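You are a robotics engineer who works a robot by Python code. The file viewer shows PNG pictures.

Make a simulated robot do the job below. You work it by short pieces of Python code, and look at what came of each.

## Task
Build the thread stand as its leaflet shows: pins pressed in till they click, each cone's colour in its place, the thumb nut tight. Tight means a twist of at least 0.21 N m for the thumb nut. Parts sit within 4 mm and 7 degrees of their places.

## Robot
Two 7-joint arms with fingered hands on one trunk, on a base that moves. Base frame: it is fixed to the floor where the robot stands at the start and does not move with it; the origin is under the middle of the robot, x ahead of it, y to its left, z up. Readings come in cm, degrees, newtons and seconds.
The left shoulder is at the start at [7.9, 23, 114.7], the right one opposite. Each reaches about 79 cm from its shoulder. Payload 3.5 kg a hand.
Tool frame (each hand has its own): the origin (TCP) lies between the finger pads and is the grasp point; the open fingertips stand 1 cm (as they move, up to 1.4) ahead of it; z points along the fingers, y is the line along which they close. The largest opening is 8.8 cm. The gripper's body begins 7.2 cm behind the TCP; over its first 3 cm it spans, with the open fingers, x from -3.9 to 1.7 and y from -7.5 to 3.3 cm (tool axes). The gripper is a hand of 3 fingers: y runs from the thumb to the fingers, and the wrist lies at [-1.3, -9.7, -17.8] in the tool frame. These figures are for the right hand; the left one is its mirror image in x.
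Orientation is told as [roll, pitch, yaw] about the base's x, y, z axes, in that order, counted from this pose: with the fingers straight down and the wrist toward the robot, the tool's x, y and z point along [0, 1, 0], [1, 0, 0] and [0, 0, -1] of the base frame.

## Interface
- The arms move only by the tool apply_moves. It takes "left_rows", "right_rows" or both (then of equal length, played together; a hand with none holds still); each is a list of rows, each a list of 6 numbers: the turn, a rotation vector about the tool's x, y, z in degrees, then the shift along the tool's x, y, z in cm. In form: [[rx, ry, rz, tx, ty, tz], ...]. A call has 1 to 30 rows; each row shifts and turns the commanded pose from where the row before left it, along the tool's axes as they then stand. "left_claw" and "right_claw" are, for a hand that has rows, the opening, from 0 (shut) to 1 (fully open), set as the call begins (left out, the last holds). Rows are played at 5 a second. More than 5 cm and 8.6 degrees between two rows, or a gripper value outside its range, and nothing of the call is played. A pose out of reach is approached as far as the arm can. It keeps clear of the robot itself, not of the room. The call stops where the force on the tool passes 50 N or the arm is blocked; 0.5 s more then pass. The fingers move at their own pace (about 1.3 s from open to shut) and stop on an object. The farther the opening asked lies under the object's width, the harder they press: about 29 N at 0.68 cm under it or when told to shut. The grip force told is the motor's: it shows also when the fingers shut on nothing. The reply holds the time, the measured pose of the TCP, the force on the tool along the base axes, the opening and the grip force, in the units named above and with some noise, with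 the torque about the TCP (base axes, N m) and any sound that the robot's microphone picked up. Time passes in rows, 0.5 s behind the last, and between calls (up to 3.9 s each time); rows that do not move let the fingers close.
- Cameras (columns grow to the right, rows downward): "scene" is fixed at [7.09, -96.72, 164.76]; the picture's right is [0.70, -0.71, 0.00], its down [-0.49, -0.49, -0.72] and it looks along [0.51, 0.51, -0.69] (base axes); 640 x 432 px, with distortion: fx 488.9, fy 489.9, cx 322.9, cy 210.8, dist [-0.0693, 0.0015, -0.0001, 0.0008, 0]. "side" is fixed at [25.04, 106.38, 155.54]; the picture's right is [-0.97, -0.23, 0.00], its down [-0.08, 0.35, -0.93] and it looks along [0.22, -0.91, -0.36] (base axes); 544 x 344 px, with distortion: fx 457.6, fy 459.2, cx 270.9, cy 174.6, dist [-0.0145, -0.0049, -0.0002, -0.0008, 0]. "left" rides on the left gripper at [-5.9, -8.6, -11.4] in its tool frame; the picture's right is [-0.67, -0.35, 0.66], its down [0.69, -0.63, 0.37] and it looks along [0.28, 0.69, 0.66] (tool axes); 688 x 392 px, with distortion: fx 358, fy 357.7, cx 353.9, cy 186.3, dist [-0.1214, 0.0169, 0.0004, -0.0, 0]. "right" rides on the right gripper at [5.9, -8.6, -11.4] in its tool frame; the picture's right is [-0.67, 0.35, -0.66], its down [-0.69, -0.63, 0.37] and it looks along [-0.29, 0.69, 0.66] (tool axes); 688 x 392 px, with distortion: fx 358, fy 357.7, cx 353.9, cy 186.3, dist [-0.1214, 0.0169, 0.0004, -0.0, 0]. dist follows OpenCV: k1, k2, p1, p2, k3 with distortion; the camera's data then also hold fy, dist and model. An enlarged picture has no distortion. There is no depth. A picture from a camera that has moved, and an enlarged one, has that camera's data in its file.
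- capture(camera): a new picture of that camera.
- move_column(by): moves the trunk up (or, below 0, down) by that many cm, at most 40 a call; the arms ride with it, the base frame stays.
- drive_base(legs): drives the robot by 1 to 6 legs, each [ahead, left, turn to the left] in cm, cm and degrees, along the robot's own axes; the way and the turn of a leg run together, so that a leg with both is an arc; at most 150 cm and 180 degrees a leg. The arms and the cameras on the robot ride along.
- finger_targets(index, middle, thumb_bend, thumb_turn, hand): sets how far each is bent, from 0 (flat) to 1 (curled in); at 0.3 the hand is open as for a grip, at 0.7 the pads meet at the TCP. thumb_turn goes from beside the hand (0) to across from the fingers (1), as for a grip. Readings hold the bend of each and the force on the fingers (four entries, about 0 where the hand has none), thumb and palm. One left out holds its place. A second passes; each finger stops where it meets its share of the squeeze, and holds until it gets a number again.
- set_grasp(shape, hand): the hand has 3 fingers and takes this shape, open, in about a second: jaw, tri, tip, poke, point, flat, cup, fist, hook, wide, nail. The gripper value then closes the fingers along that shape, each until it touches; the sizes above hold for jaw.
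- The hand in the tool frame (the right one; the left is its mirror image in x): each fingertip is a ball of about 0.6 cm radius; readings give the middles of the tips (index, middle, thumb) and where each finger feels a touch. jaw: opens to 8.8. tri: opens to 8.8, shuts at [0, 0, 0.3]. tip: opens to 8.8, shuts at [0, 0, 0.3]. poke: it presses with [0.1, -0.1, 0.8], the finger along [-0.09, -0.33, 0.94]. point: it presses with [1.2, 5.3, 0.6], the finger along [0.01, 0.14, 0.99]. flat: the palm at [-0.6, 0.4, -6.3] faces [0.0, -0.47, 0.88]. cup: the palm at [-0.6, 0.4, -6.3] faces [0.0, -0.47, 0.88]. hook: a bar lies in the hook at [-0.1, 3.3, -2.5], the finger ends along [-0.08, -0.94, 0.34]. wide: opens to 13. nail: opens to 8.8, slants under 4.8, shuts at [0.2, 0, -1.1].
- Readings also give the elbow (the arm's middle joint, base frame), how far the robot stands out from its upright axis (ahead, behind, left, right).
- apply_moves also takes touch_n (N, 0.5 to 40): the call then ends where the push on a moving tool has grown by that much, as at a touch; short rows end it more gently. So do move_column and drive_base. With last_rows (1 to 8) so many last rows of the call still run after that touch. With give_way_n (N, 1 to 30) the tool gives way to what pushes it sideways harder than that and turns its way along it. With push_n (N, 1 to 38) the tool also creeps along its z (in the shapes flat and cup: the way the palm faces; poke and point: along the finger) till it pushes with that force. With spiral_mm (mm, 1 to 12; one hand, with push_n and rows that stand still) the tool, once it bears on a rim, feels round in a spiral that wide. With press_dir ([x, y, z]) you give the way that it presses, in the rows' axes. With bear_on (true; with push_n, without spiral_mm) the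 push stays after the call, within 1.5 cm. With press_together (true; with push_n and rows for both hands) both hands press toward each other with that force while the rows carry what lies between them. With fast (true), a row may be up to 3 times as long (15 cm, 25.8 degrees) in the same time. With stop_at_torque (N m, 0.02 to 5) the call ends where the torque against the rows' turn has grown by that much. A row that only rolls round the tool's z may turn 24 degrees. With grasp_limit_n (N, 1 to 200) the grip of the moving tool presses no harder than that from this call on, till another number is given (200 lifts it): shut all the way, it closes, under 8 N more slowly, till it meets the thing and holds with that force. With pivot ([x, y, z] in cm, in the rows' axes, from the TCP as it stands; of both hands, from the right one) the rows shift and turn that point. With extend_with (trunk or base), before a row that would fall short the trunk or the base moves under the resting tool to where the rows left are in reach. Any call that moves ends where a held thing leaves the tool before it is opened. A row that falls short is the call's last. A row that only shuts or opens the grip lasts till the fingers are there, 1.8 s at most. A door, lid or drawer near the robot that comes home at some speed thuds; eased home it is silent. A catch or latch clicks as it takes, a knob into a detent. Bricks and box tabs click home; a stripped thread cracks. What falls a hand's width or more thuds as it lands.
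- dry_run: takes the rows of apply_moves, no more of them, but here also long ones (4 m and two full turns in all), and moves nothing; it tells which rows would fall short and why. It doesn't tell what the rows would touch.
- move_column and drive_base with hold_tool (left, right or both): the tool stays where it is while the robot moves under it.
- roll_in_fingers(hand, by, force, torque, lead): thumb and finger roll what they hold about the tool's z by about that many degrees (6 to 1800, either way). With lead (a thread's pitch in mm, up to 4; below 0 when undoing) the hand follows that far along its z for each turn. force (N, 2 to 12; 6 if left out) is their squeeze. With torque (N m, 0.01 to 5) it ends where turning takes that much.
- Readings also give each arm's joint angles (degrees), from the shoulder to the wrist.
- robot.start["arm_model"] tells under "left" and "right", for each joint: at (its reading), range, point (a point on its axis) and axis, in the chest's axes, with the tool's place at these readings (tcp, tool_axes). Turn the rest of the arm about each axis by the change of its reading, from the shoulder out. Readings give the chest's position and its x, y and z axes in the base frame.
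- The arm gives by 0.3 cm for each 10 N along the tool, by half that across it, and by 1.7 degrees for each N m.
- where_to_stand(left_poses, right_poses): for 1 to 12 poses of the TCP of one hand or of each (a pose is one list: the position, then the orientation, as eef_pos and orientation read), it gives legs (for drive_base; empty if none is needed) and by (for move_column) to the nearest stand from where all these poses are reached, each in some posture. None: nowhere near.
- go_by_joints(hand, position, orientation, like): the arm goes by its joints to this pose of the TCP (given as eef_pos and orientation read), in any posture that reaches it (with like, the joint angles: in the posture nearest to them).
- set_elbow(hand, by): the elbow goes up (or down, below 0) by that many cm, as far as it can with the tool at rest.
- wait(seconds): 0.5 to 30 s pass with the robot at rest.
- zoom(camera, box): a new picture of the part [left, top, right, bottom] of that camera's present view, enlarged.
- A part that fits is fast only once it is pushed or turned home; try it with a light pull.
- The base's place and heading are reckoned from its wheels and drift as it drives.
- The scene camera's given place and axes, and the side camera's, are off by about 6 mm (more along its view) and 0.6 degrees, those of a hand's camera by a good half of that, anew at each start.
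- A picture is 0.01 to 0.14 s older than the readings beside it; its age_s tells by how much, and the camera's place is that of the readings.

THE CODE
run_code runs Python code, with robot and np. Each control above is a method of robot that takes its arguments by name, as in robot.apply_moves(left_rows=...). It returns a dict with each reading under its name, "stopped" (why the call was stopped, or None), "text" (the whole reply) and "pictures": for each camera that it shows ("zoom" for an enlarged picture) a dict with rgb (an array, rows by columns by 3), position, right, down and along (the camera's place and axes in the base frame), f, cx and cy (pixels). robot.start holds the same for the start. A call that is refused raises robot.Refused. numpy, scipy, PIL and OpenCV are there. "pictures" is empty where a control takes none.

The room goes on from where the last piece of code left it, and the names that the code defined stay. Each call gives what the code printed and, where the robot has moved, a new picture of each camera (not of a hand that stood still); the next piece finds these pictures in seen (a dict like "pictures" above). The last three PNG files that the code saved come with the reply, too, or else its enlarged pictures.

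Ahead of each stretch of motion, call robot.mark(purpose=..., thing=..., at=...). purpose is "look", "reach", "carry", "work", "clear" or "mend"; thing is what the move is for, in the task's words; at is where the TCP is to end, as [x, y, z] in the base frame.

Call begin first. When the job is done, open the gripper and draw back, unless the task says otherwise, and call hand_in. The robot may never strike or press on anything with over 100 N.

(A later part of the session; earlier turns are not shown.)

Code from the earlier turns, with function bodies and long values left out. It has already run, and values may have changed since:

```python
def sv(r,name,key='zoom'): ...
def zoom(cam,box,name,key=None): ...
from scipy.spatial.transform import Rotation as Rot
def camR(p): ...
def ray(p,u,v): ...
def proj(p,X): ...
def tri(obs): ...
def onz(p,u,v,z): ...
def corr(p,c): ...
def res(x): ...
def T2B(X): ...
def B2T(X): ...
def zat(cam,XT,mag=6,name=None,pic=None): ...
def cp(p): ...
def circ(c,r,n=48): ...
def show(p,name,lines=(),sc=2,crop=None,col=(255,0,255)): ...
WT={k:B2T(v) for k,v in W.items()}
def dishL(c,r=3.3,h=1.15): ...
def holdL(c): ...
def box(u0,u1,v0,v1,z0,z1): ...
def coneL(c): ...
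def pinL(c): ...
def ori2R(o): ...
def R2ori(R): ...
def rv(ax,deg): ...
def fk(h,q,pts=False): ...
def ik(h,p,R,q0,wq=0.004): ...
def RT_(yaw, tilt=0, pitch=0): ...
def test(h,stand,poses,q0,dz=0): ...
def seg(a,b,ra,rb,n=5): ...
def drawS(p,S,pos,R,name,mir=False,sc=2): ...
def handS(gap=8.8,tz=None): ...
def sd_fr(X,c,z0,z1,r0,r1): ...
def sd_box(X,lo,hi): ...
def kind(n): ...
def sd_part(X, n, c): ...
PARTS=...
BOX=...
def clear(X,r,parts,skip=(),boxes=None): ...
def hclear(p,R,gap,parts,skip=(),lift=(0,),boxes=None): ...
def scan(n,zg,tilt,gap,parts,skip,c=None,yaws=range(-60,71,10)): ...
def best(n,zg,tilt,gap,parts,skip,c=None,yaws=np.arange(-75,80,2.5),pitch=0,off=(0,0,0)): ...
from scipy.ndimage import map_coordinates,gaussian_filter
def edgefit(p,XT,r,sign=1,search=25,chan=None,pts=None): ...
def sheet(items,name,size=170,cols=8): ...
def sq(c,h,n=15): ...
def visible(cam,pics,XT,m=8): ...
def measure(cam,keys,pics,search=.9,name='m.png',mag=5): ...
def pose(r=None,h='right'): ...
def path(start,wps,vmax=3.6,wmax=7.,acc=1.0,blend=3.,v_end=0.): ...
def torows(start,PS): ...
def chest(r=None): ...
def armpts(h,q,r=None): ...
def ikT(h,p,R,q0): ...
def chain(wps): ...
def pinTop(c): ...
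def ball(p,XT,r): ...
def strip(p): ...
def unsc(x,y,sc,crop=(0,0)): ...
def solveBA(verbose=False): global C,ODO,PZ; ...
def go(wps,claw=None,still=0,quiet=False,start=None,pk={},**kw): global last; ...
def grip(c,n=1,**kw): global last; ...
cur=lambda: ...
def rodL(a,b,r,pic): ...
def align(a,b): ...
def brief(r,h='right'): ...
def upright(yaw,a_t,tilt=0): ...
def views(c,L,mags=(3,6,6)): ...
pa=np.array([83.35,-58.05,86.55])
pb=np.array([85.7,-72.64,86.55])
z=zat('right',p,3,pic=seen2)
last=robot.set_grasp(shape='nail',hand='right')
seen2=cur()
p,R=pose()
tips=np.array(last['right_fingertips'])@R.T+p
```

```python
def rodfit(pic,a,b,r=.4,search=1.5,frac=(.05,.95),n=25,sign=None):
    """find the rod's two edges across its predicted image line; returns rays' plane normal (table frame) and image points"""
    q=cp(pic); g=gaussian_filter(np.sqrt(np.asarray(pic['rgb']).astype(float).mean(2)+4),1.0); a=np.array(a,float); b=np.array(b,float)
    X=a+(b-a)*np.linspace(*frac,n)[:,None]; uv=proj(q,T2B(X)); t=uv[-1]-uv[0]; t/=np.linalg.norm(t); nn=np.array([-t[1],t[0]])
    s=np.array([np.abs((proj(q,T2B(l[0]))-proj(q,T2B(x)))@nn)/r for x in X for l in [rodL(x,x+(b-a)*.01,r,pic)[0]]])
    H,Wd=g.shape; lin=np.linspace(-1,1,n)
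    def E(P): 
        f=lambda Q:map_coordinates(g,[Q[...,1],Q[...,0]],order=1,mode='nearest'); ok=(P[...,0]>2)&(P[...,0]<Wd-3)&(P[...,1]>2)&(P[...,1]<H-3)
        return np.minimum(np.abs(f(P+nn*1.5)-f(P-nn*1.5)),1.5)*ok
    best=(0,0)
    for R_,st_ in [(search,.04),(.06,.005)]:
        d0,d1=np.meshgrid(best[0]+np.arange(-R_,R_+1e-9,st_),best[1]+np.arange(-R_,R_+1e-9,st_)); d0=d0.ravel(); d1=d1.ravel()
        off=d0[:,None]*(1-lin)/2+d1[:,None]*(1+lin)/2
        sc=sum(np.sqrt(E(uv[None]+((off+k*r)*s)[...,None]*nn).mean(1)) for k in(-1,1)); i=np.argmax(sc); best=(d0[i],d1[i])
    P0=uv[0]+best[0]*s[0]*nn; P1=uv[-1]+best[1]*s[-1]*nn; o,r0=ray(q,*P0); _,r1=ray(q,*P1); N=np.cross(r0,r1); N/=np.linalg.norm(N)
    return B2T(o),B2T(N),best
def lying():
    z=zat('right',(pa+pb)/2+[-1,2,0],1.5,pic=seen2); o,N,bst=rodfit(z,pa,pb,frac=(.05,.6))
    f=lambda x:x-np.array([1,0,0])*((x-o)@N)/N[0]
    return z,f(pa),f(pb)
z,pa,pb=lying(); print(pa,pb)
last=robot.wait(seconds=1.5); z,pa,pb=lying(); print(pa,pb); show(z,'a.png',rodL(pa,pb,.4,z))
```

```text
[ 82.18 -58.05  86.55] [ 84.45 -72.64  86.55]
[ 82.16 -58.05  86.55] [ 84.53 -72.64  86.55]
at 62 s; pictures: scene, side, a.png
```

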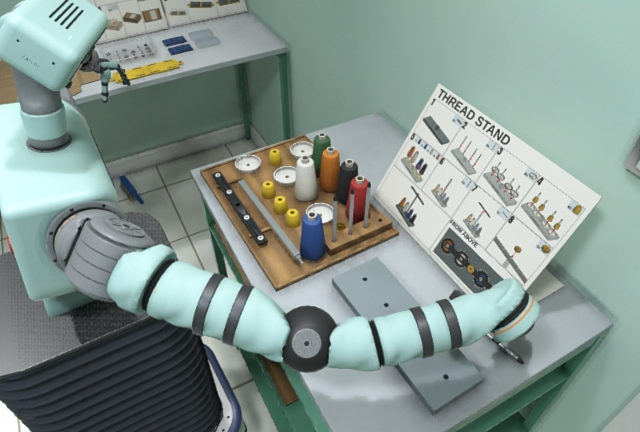

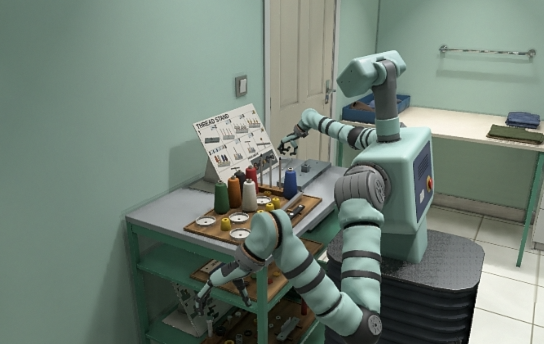

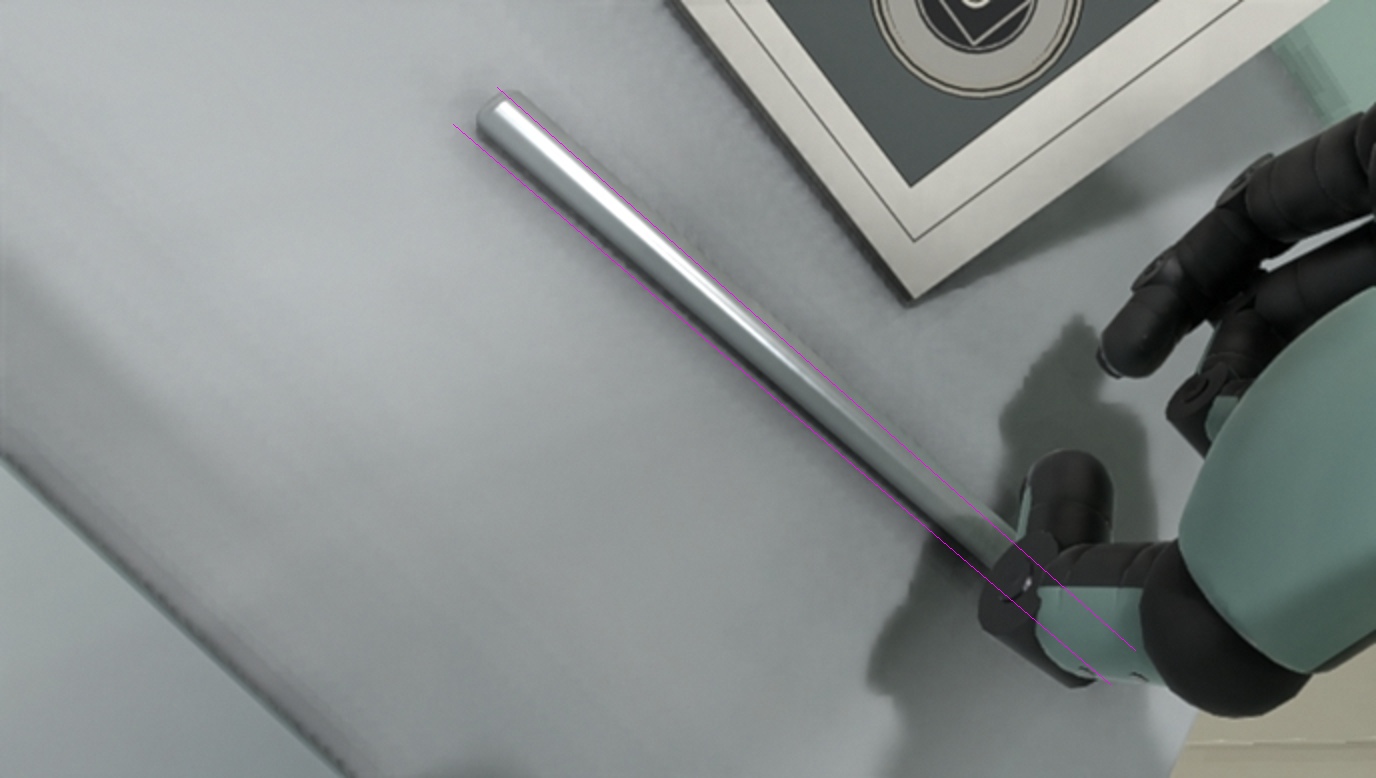

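```python
pa=np.array([82.32,-58.4,86.55]); pb=np.array([84.65,-72.9,86.55]); dirp=(pb-pa)/np.linalg.norm(pb-pa); R=RT_(9.1)
gm=pa+dirp*8.1; g=gm-R@[.15,-.06,0]; g[2]=85.6
go([(g+[0,0,1.9],R,.9,.5),(g+[0,0,.5],R,.6,.2),(g+[0,0,-.6],R,.25)],touch_n=2.5)
```

```text
rows 10 miss [ 0.02 -0.03  0.47] [0.1 0.  0.1]
t 65.3 stop stopped in row 10 (right hand): the force on the tool changed by as much as was asked; the commanded pose now lies on the row's line, as far along as the tool got | T [ 83.71 -66.57  85.47] ori [0.1 0.  9.2] F [ 0.2 -0.4  2. ] M [ 0.02 -0.03  0.01] gap 1.98 grip 0.1 
   tips [[0.16, 1.59, -1.01], [-0.69, -0.29, -3.88], [0.19, -1.61, -1.23]] ff [1.6, 0.1, 0.0, 0.1, 0.0, 0.1] 
   q [50.6, 57.7, -10.6, 46.0, 90.7, -73.0, -8.9] elbow [ 47. -59. 103.] chest z 112.33
   >> stopped in row 10 (right hand): the force on the tool changed by as much as was asked; the commanded pose now lies on the row's line, as far along as the tool got
   touch [[0.5, 1.25, -0.5], None, None] meanF None
at 65 s; pictures: scene, right, side
```

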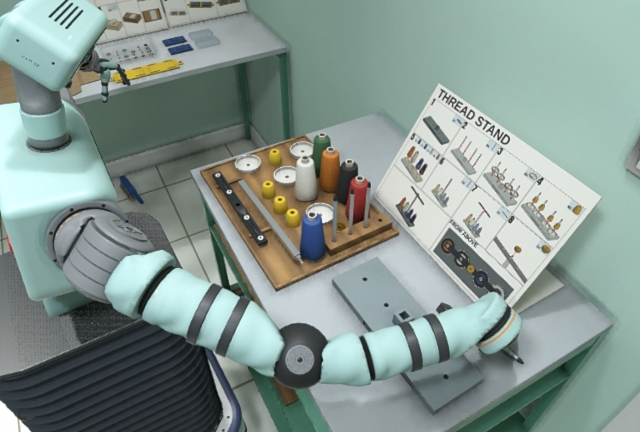

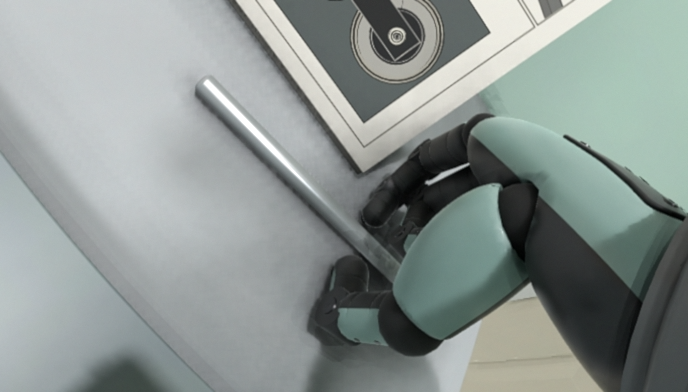

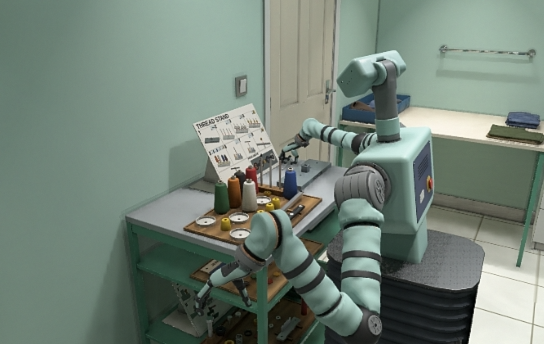

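```python
grip(0,4,grasp_limit_n=5,push_n=3)
seen2=cur(); p,R=pose(); z=zat('right',p+[0,0,1],3,pic=seen2); show(z,'a.png'); z=zat('side',p,6,pic=seen2); show(z,'b.png',sc=4,crop=(170,80,370,230))
```

```text
t 67.6 stop None | T [ 83.63 -66.58  85.5 ] ori [0.1 0.  9.1] F [-0.2 -0.7  3.3] M [ 0.07 -0.01 -0.06] gap 0.37 grip 4.6 
   tips [[0.41, 0.51, -1.15], [-0.75, -0.14, -4.77], [0.17, -1.02, -1.22]] ff [6.3, 0.1, 0.0, 0.1, 3.9, 0.0] 
   q [50.6, 57.6, -10.7, 45.8, 90.6, -72.9, -8.9] elbow [ 47. -59. 103.] chest z 112.34
   touch [[0.47, 0.42, -0.8], None, [0.2, -0.57, -0.95]] meanF [ 0.65 -0.97  3.35]
at 68 s; pictures: scene, right, side, a.png, b.png
```

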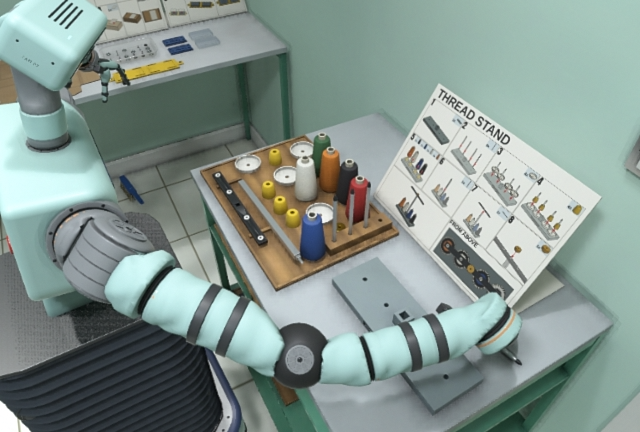

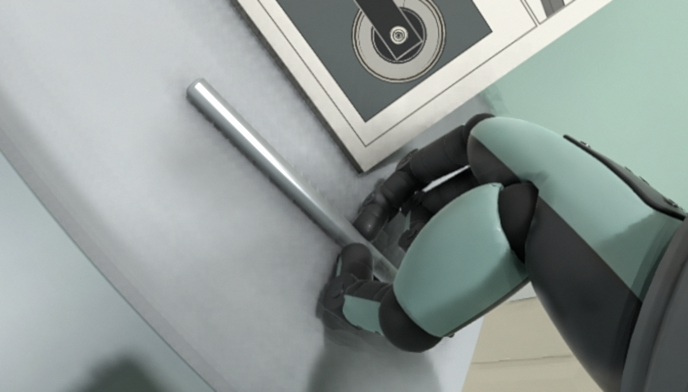

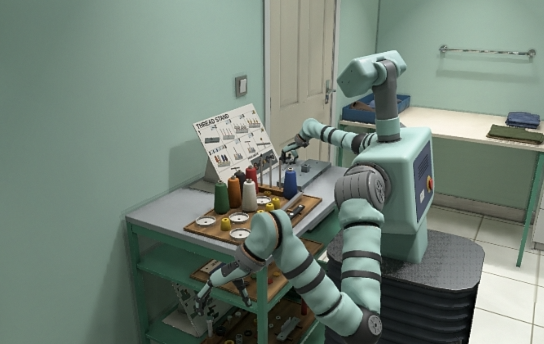

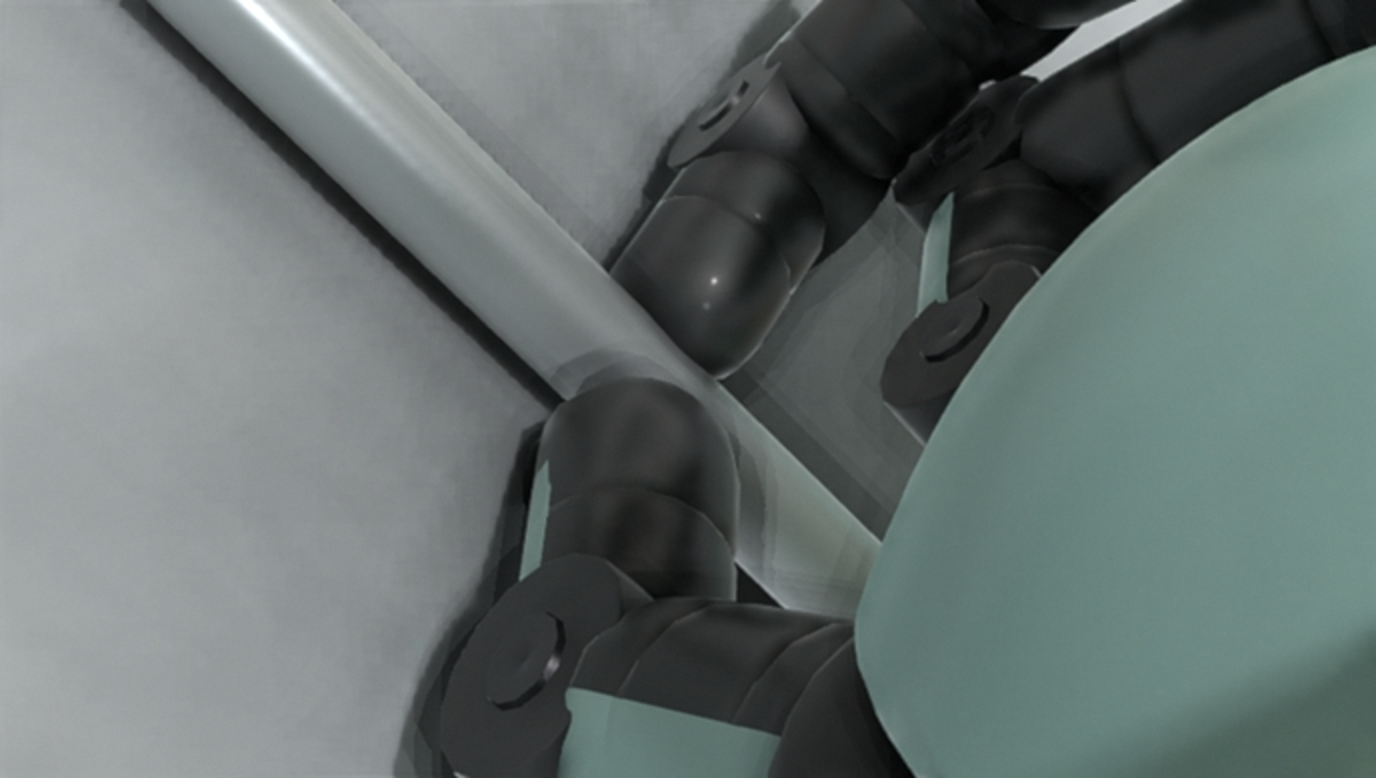

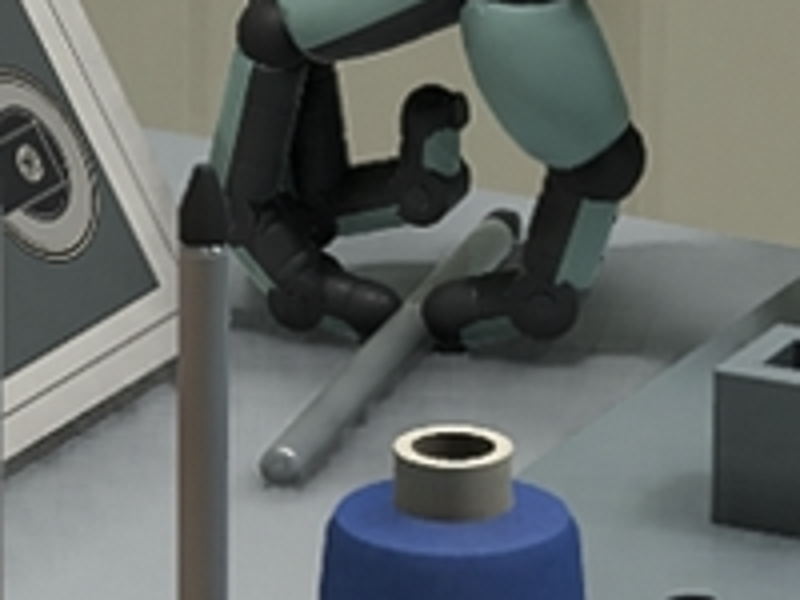

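```python
p,R=pose(); go([(p+[0,0,1.0],R,.4)],still=1)
def watch(n=2,dt=1.0):
    global last
    for i in range(n):
        last=robot.wait(seconds=dt); print(last['right_fingertips'],last.get('right_touch'),last['right_finger forces'],B2T(last['right_mean force']),last['stopped'])
if not last['stopped']: watch()
seen2=cur(); p,R=pose(); z=zat('right',p+[0,0,1],3,pic=seen2); show(z,'a.png'); z=zat('side',p,6,pic=seen2); show(z,'b.png',sc=4,crop=(170,80,370,230))
```

```text
rows 4 miss [-0.07 -0.09 -0.21] [-0.   0.1  0.1]
t 68.5 stop None | T [ 83.56 -66.67  86.29] ori [0.1 0.1 9.2] F [-0.4  0.2 -0.5] M [0.01 0.01 0.  ] gap 0.28 grip 5.0 
   tips [[0.39, 0.63, -1.01], [-0.75, -0.14, -4.77], [0.17, -1.02, -1.22]] ff [2.9, 0.1, 0.0, 0.0, 2.8, 0.0] 
   q [50.8, 58.3, -10.6, 46.6, 91.0, -74.1, -7.9] elbow [ 47. -59. 103.] chest z 112.33
   touch [[0.29, 0.15, -0.98], None, [0.19, -0.49, -1.0]] meanF None
[[0.39, 0.63, -1.01], [-0.75, -0.14, -4.77], [0.17, -1.02, -1.22]] [[0.28, 0.23, -1.03], None, [0.21, -0.54, -1.03]] [2.8, 0.1, 0.0, 0.1, 2.8, 0.0] [ 0.19 -0.14 -0.42] None
[[0.37, 0.57, -0.96], [-0.75, -0.14, -4.77], [0.19, -1.0, -1.04]] [[0.11, 0.21, -0.87], None, [0.19, -0.53, -0.9]] [4.2, 0.1, 0.0, 0.1, 4.0, 0.0] [-0.31 -0.1  -0.6 ] None
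at 71 s; pictures: scene, right, side, a.png, b.png
```

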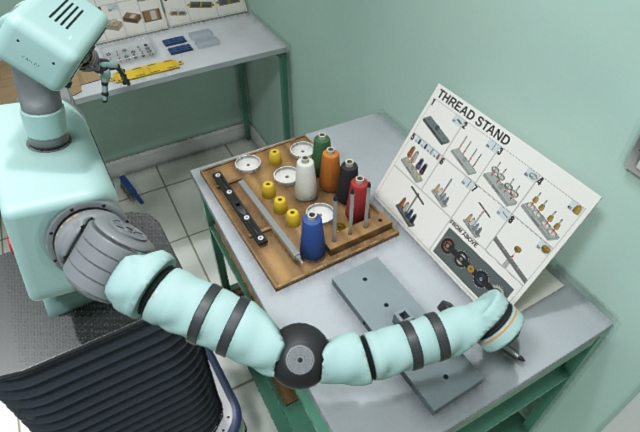

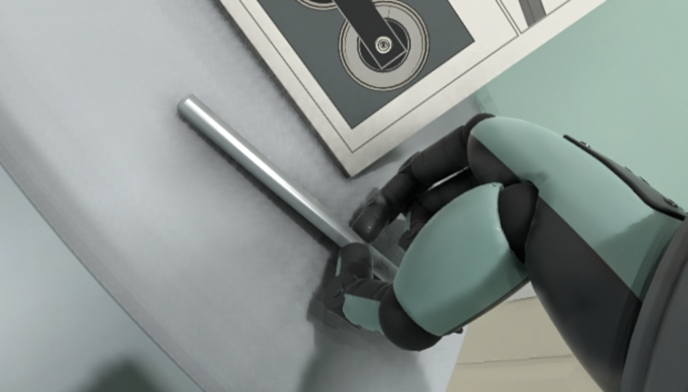

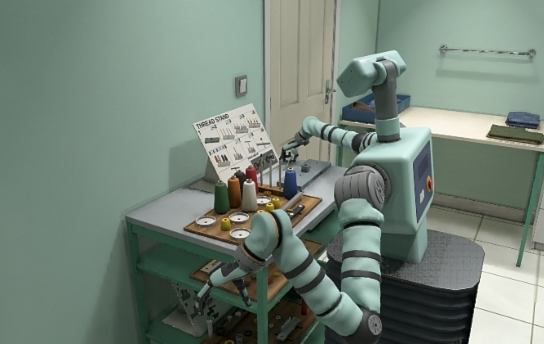

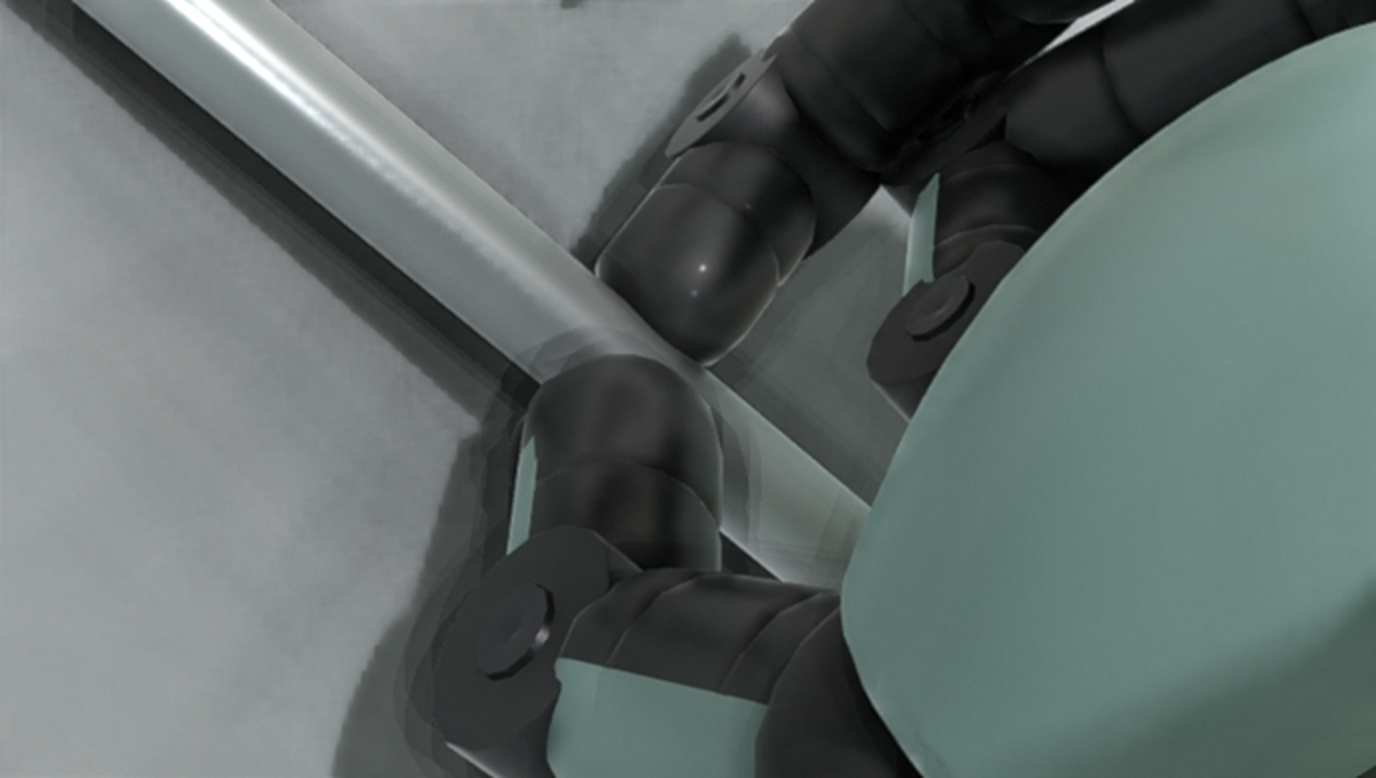

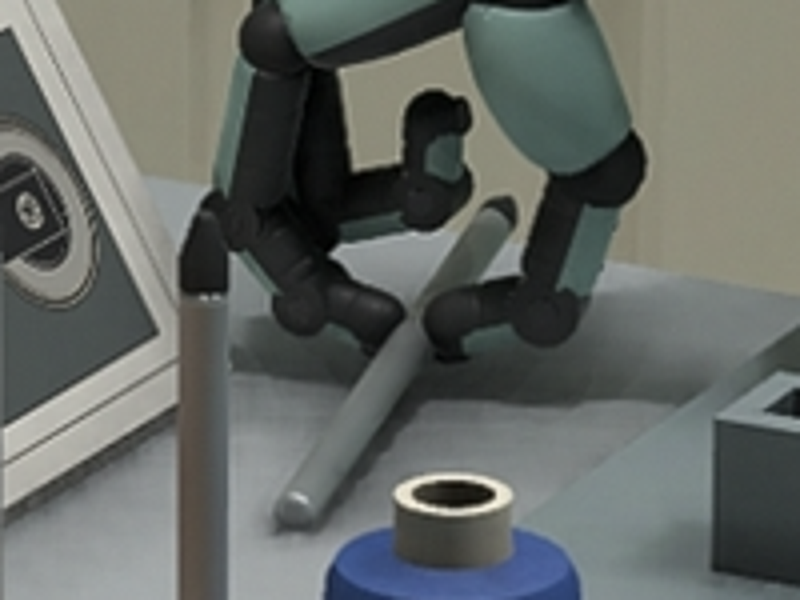

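```python
zd=z; zr=zat('right',pa,3,pic=seen2); zs=zat('scene',pb,6,pic=seen2); show(zr,'a.png'); show(zs,'b.png',sc=1)
```

```text
at 71 s; pictures: a.png, b.png
```

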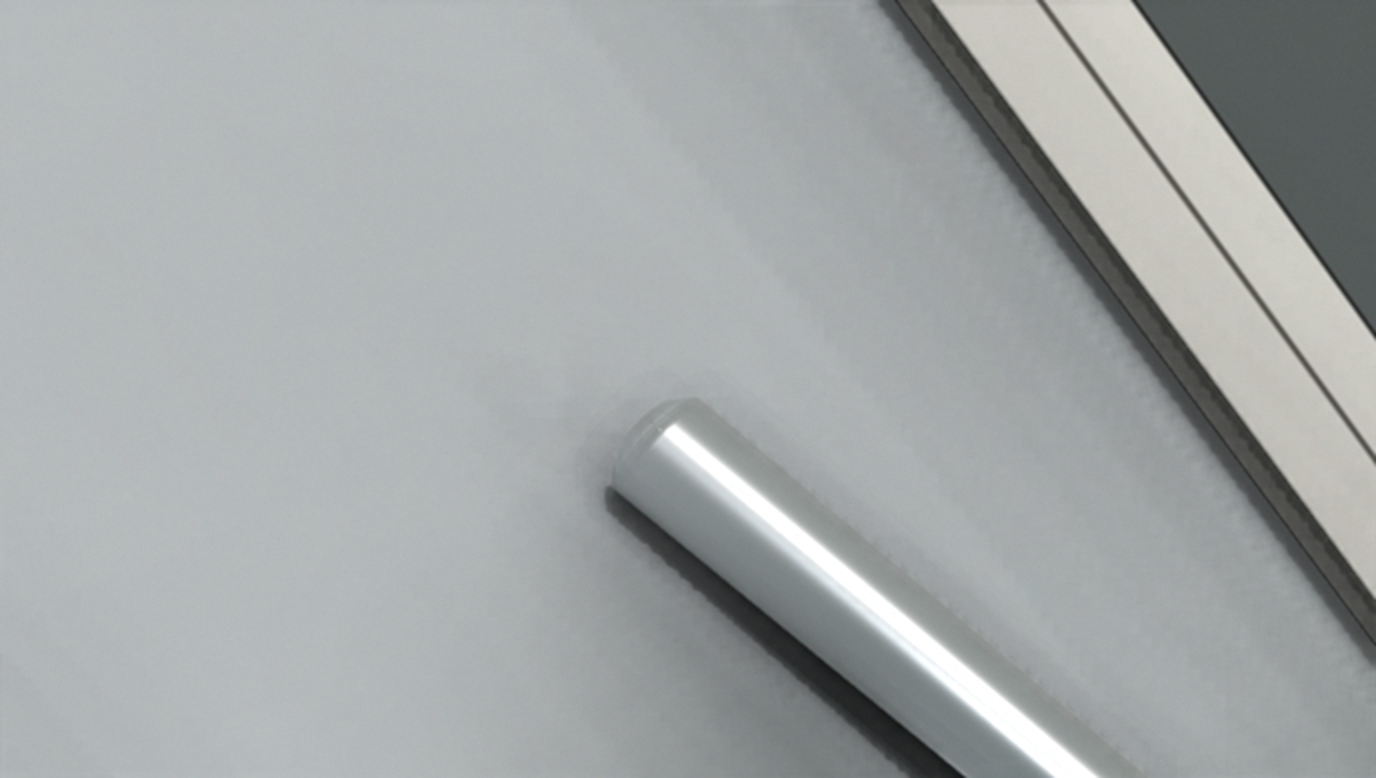

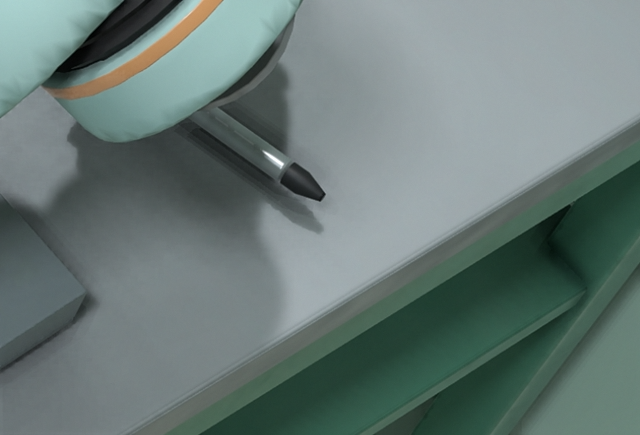

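```python
B,e=tri([(cp(zr),*unsc(648,436,2)),(cp(zd),*unsc(294,512,4,(170,80)))]); B=B2T(B); print(B,e)
A,e=tri([(cp(zs),324,197),(cp(zd),*unsc(507,204,4,(170,80)))]); A=B2T(A); print(A,e,np.linalg.norm(A-B))
p,R=pose(); bot_t=R.T@(B-p); top_t=R.T@(A-p); a_t=(bot_t-top_t)/np.linalg.norm(bot_t-top_t); print(bot_t,top_t,a_t)
d0=-R@a_t; Rup=align(d0,[0,0,1]); rvv=Rot.from_matrix(Rup).as_rotvec(); print(np.degrees(np.linalg.norm(rvv)))
def raised(f,yaw=0): return rv([0,0,1],yaw)@Rot.from_rotvec(rvv*f).as_matrix()@R
hole=WT['b2']
keys=[(B+[-.1,0,0],.15,0),(B+[-.2,0,0],.3,0),(B+[-.3,0,0],.45,0),(B+[-.4,0,.05],.6,2),(B+[-1,-.2,1.2],.75,4),(B+[-3,-.8,3.2],.9,7),(hole+[3.5,0,2.2],1,10),(hole+[0,0,1.4],1,10)]
wps=[(b-raised(f,y)@bot_t,raised(f,y)) for b,f,y in keys]
PARTS={k:np.array([WT[k][0],WT[k][1],87.0]) for k in PARTS}; del PARTS['pin3']
BOX['socket']=([68.95,-57.1,88.4],[71.5,-54.55,91.4]); BOX['table']=([50,-76,80],[108,10,86.05]); BOX['plate']=([64.7,-72,86],[75.6,-40,88.4])
for w in wps+[(wps[-1][0]-[0,0,2.8],wps[-1][1])]: print(w[0],R2ori(w[1]).round(),hclear(w[0]+w[1]@[0,0,-1.3],w[1],.5,PARTS,['table']),hclear(*w,.5,PARTS))
chain(wps)
```

```text
[ 81.7  -58.27  86.55] [0.02 0.02]
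[ 84.51 -72.85  87.74] [0.01 0.01] 14.893338124558273
[ 8.6  -0.5  -0.24] [-6.24 -0.07 -1.46] [ 1.   -0.03  0.08]
85.40693256399233
[ 83.45 -66.53  88.21] [-13.  -0.   9.] (np.float64(1.2272265574124164), 'leaf') (np.float64(0.5295100163754454), 'leaf')
[ 83.24 -65.96  90.04] [-26.  -1.   9.] (np.float64(2.481739443058143), 'leaf') (np.float64(1.7883688532551123), 'leaf')
[ 82.95 -65.01  91.7 ] [-38.  -1.  10.] (np.float64(3.469805090709733), 'leaf') (np.float64(2.8153933208781705), 'leaf')
[ 82.79 -63.67  93.15] [-51.  -1.  12.] (np.float64(4.243334482191742), 'socket') (np.float64(3.097734958195506), 'socket')
[ 81.97 -62.27  95.38] [-64.  -1.  14.] (np.float64(4.250478528700619), 'socket') (np.float64(3.0775843705850914), 'socket')
[ 79.62 -61.1   98.07] [-77.  -2.  17.] (np.float64(4.369900554192129), 'socket') (np.float64(3.234507377610159), 'socket')
[ 74.33 -61.62  99.17] [-85.  -2.  21.] (np.float64(5.0447852527969115), 'plate') (np.float64(4.735365115832266), 'plate')
[ 70.83 -61.62  98.37] [-85.  -2.  21.] (np.float64(5.6347916509466796), 'socket') (np.float64(5.55067027110484), 'socket')
[ 70.83 -61.62  95.57] [-85.  -2.  21.] (np.float64(2.8440865085173157), 'socket') (np.float64(2.7607750671322777), 'socket')
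every row is in reach
at 71 s; pictures: scene, side
```

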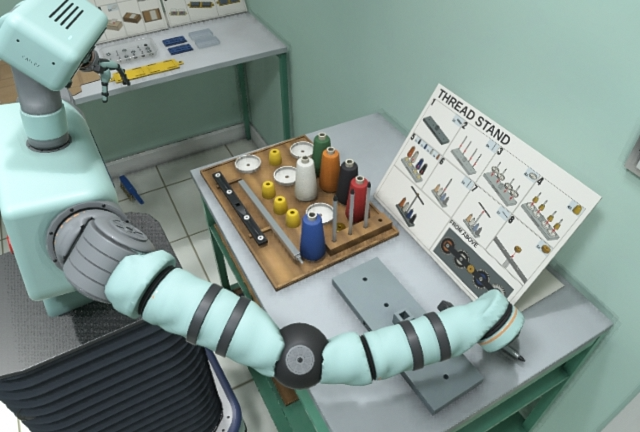

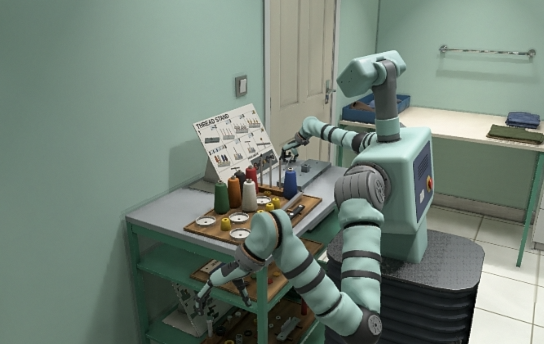

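```python
robot.mark(purpose='mend',thing='pin',at=list(T2B(wps[-1][0])))
go(wps[:6],pk=dict(vmax=1.5,wmax=3.6,acc=.25,blend=1.))
seen2=cur(); p,R=pose(); A=p+R@top_t; B=p+R@bot_t
V=views((A+B)/2,lambda z:rodL(A,B,.4,z)+[circ(B,.4)],(1.2,5,6))
```

```text
rows 26 miss [-0.17  0.29  0.08] [-0.5 -0.3 -0.3]
t 76.1 stop None | T [ 79.44 -60.81  98.15] ori [-77.3  -1.8  17.1] F [-0.7 -0.2 -1.8] M [-0.01 -0.   -0.05] gap 0.23 grip 5.2 
   tips [[0.37, 0.57, -0.96], [-0.75, -0.14, -4.77], [0.19, -1.0, -1.04]] ff [3.7, 0.1, 0.0, 0.1, 3.8, 0.0] 
   q [35.9, 68.0, -28.3, 108.3, 18.0, -88.4, 28.8] elbow [ 41. -63. 102.] chest z 112.35
   touch [[0.3, 0.13, -0.83], None, [0.11, -0.49, -1.02]] meanF None
at 76 s; pictures: scene, right, side, a.png, b.png, c.png
```

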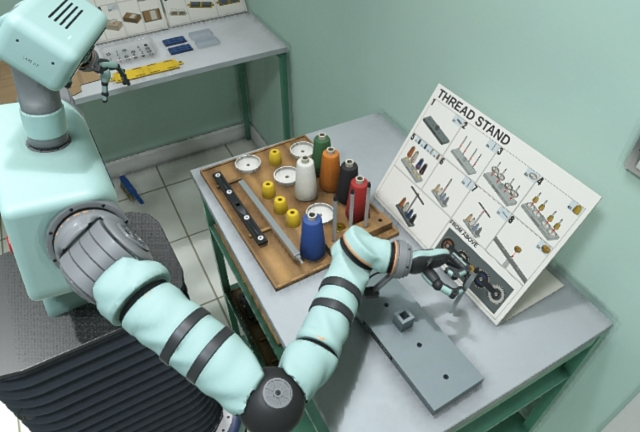

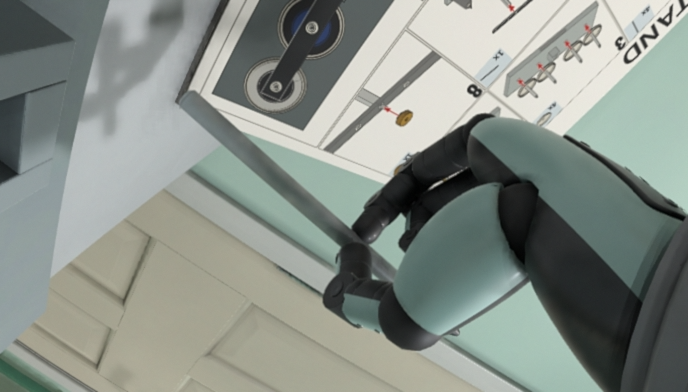

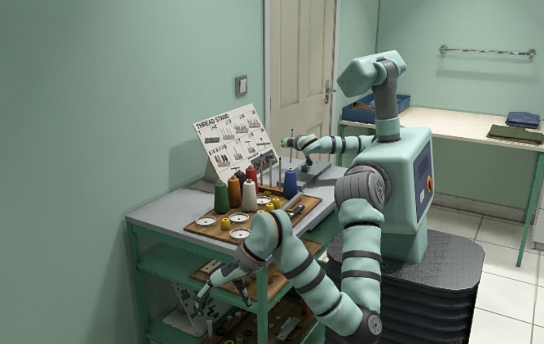

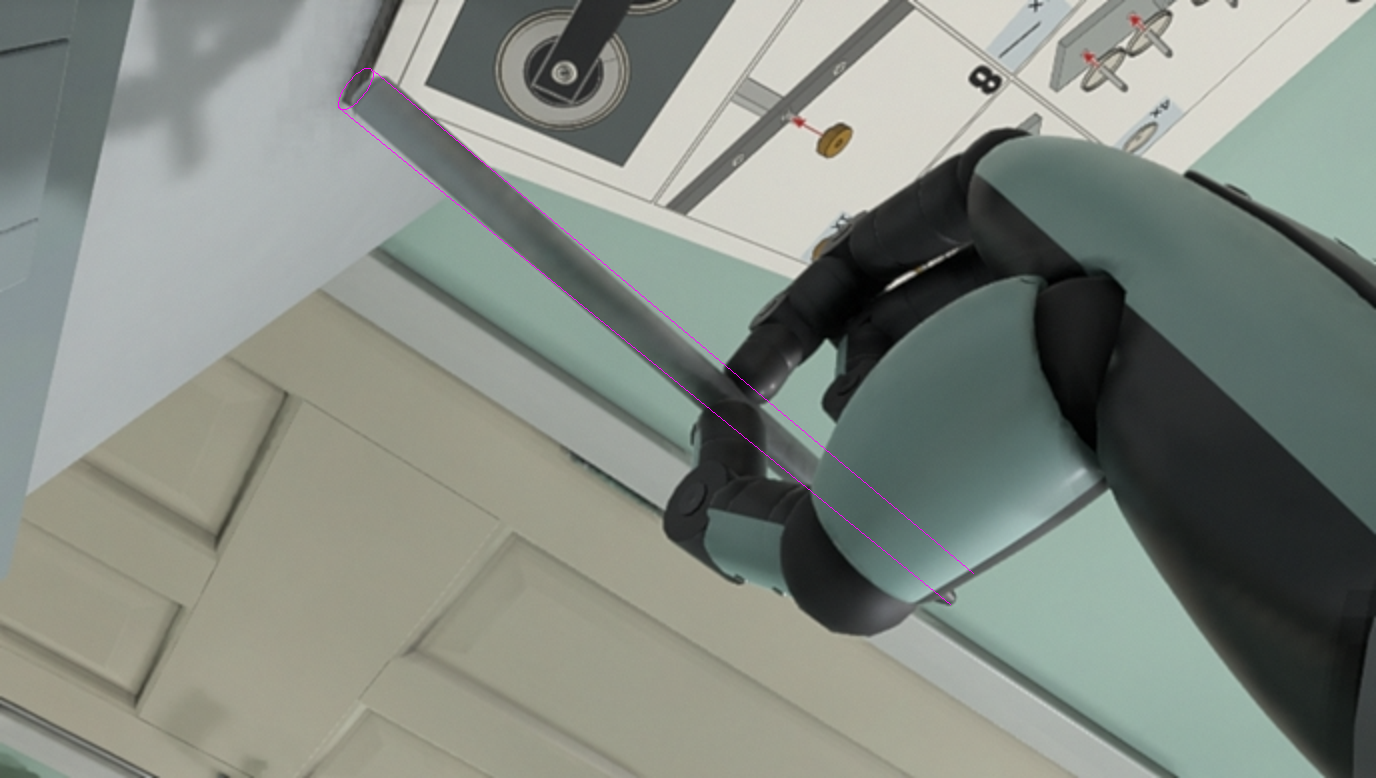

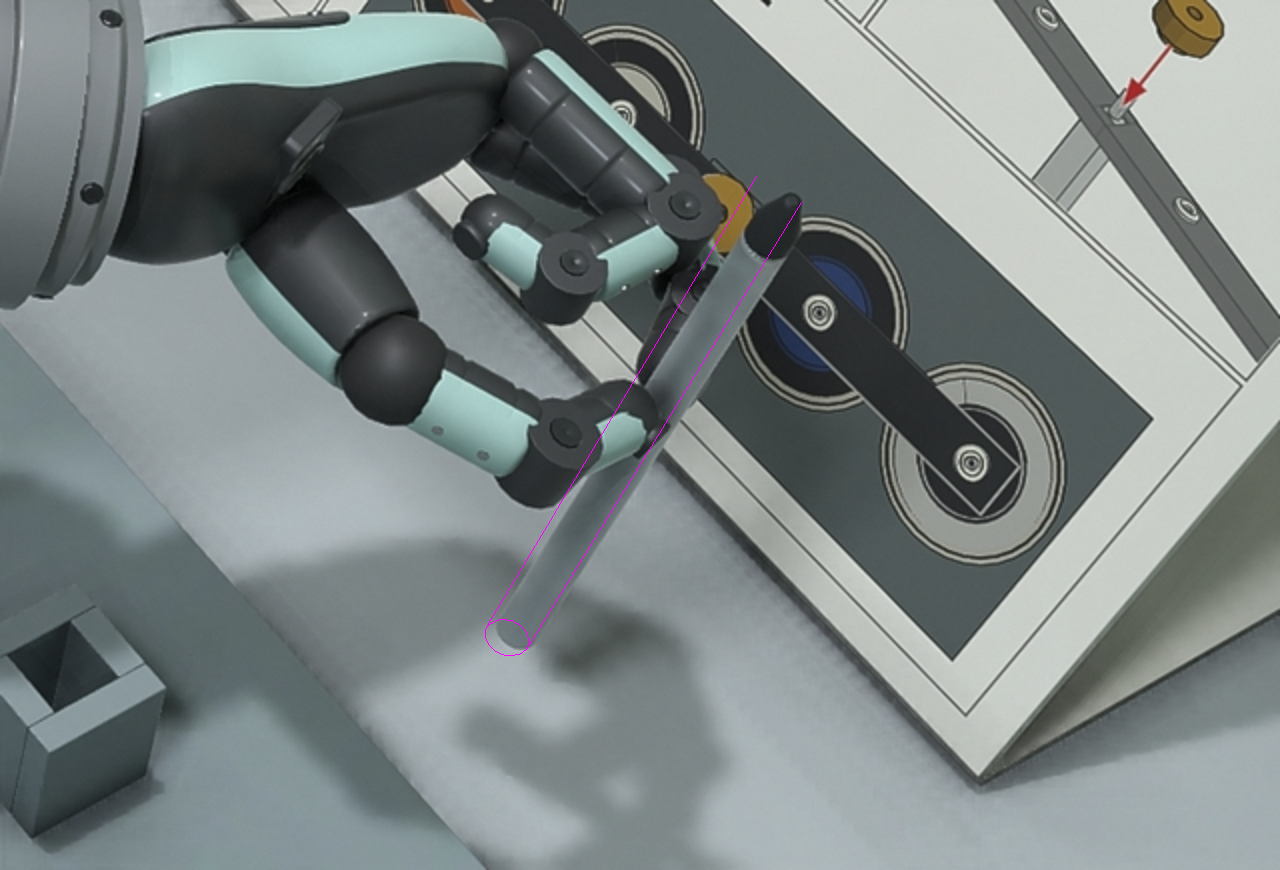

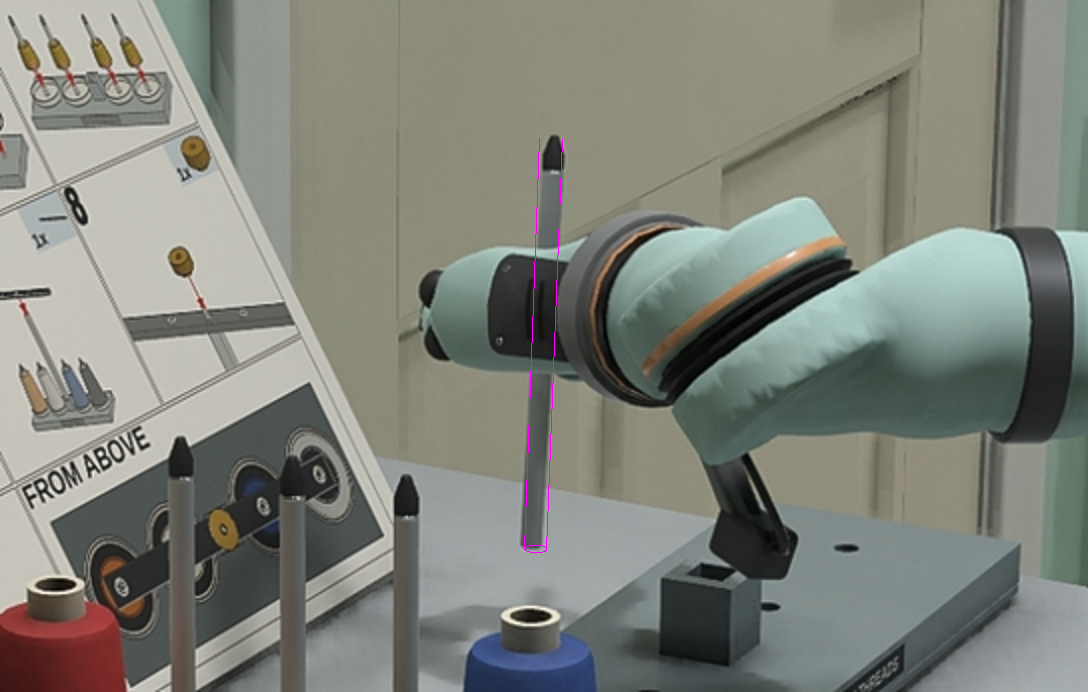

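```python
def tri_pix(V,d):
    X,e=tri([(cp(V[c]),*unsc(x,y,2)) for c,(x,y) in d.items()]); print('  tri',B2T(X),e); return B2T(X)
A=tri_pix(V,dict(scene=(792,200),side=(556,137))); B=tri_pix(V,dict(scene=(514,632),side=(532,544),right=(368,94)))
p,R=pose(); bot_t=R.T@(B-p); top_t=R.T@(A-p); a_t=(bot_t-top_t)/np.linalg.norm(bot_t-top_t); print(bot_t,top_t,a_t,np.linalg.norm(A-B))
Rb=rv([0,0,1],3)@align(R@a_t,[0,0,-1])@R; hole=WT['b2']; print(hole)
go([(hole+[4,.3,2.0]-Rb@bot_t,Rb),(hole+[0,0,1.0]-Rb@bot_t,Rb)],pk=dict(vmax=1.3,wmax=3,acc=.25,blend=1.5))
seen2=cur(); p,R=pose(); A=p+R@top_t; B=p+R@bot_t; print(A,B)
V=views((A+3*B)/4,lambda z:rodL(A,B,.4,z)+[circ(B,.4),circ(hole,.46)],(1.5,6,6))
```

```text
tri [ 79.14 -61.14 104.58] [0.02 0.02]
  tri [ 78.72 -58.87  89.94] [0.03 0.03 0.01]
[ 8.45 -0.37 -0.21] [-6.33 -0.18 -1.19] [ 1.   -0.01  0.07] 14.819015742459866
[ 70.26 -60.82  88.41]
rows 11 miss [ 0.2  -0.24  0.06] [ 0.4 -0.2  0.2]
t 78.8 stop None | T [ 70.97 -61.69  97.89] ori [-85.9  -1.1  20.5] F [-0.2 -0.1 -0.6] M [ 0.   -0.01  0.01] gap 0.23 grip 4.9 
   tips [[0.27, 0.5, -1.1], [-0.75, -0.14, -4.77], [0.19, -1.0, -1.04]] ff [4.2, 0.0, 0.0, 0.0, 4.3, 0.0] 
   q [16.2, 79.6, -23.9, 125.3, 8.9, -91.7, 38.4] elbow [ 34. -67. 105.] chest z 112.34
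   touch [[0.19, 0.14, -0.91], None, [0.28, -0.56, -0.96]] meanF None
[ 70.43 -61.11 104.29] [ 70.49 -61.01  89.47]
at 79 s; pictures: scene, right, side, a.png, b.png, c.png
```

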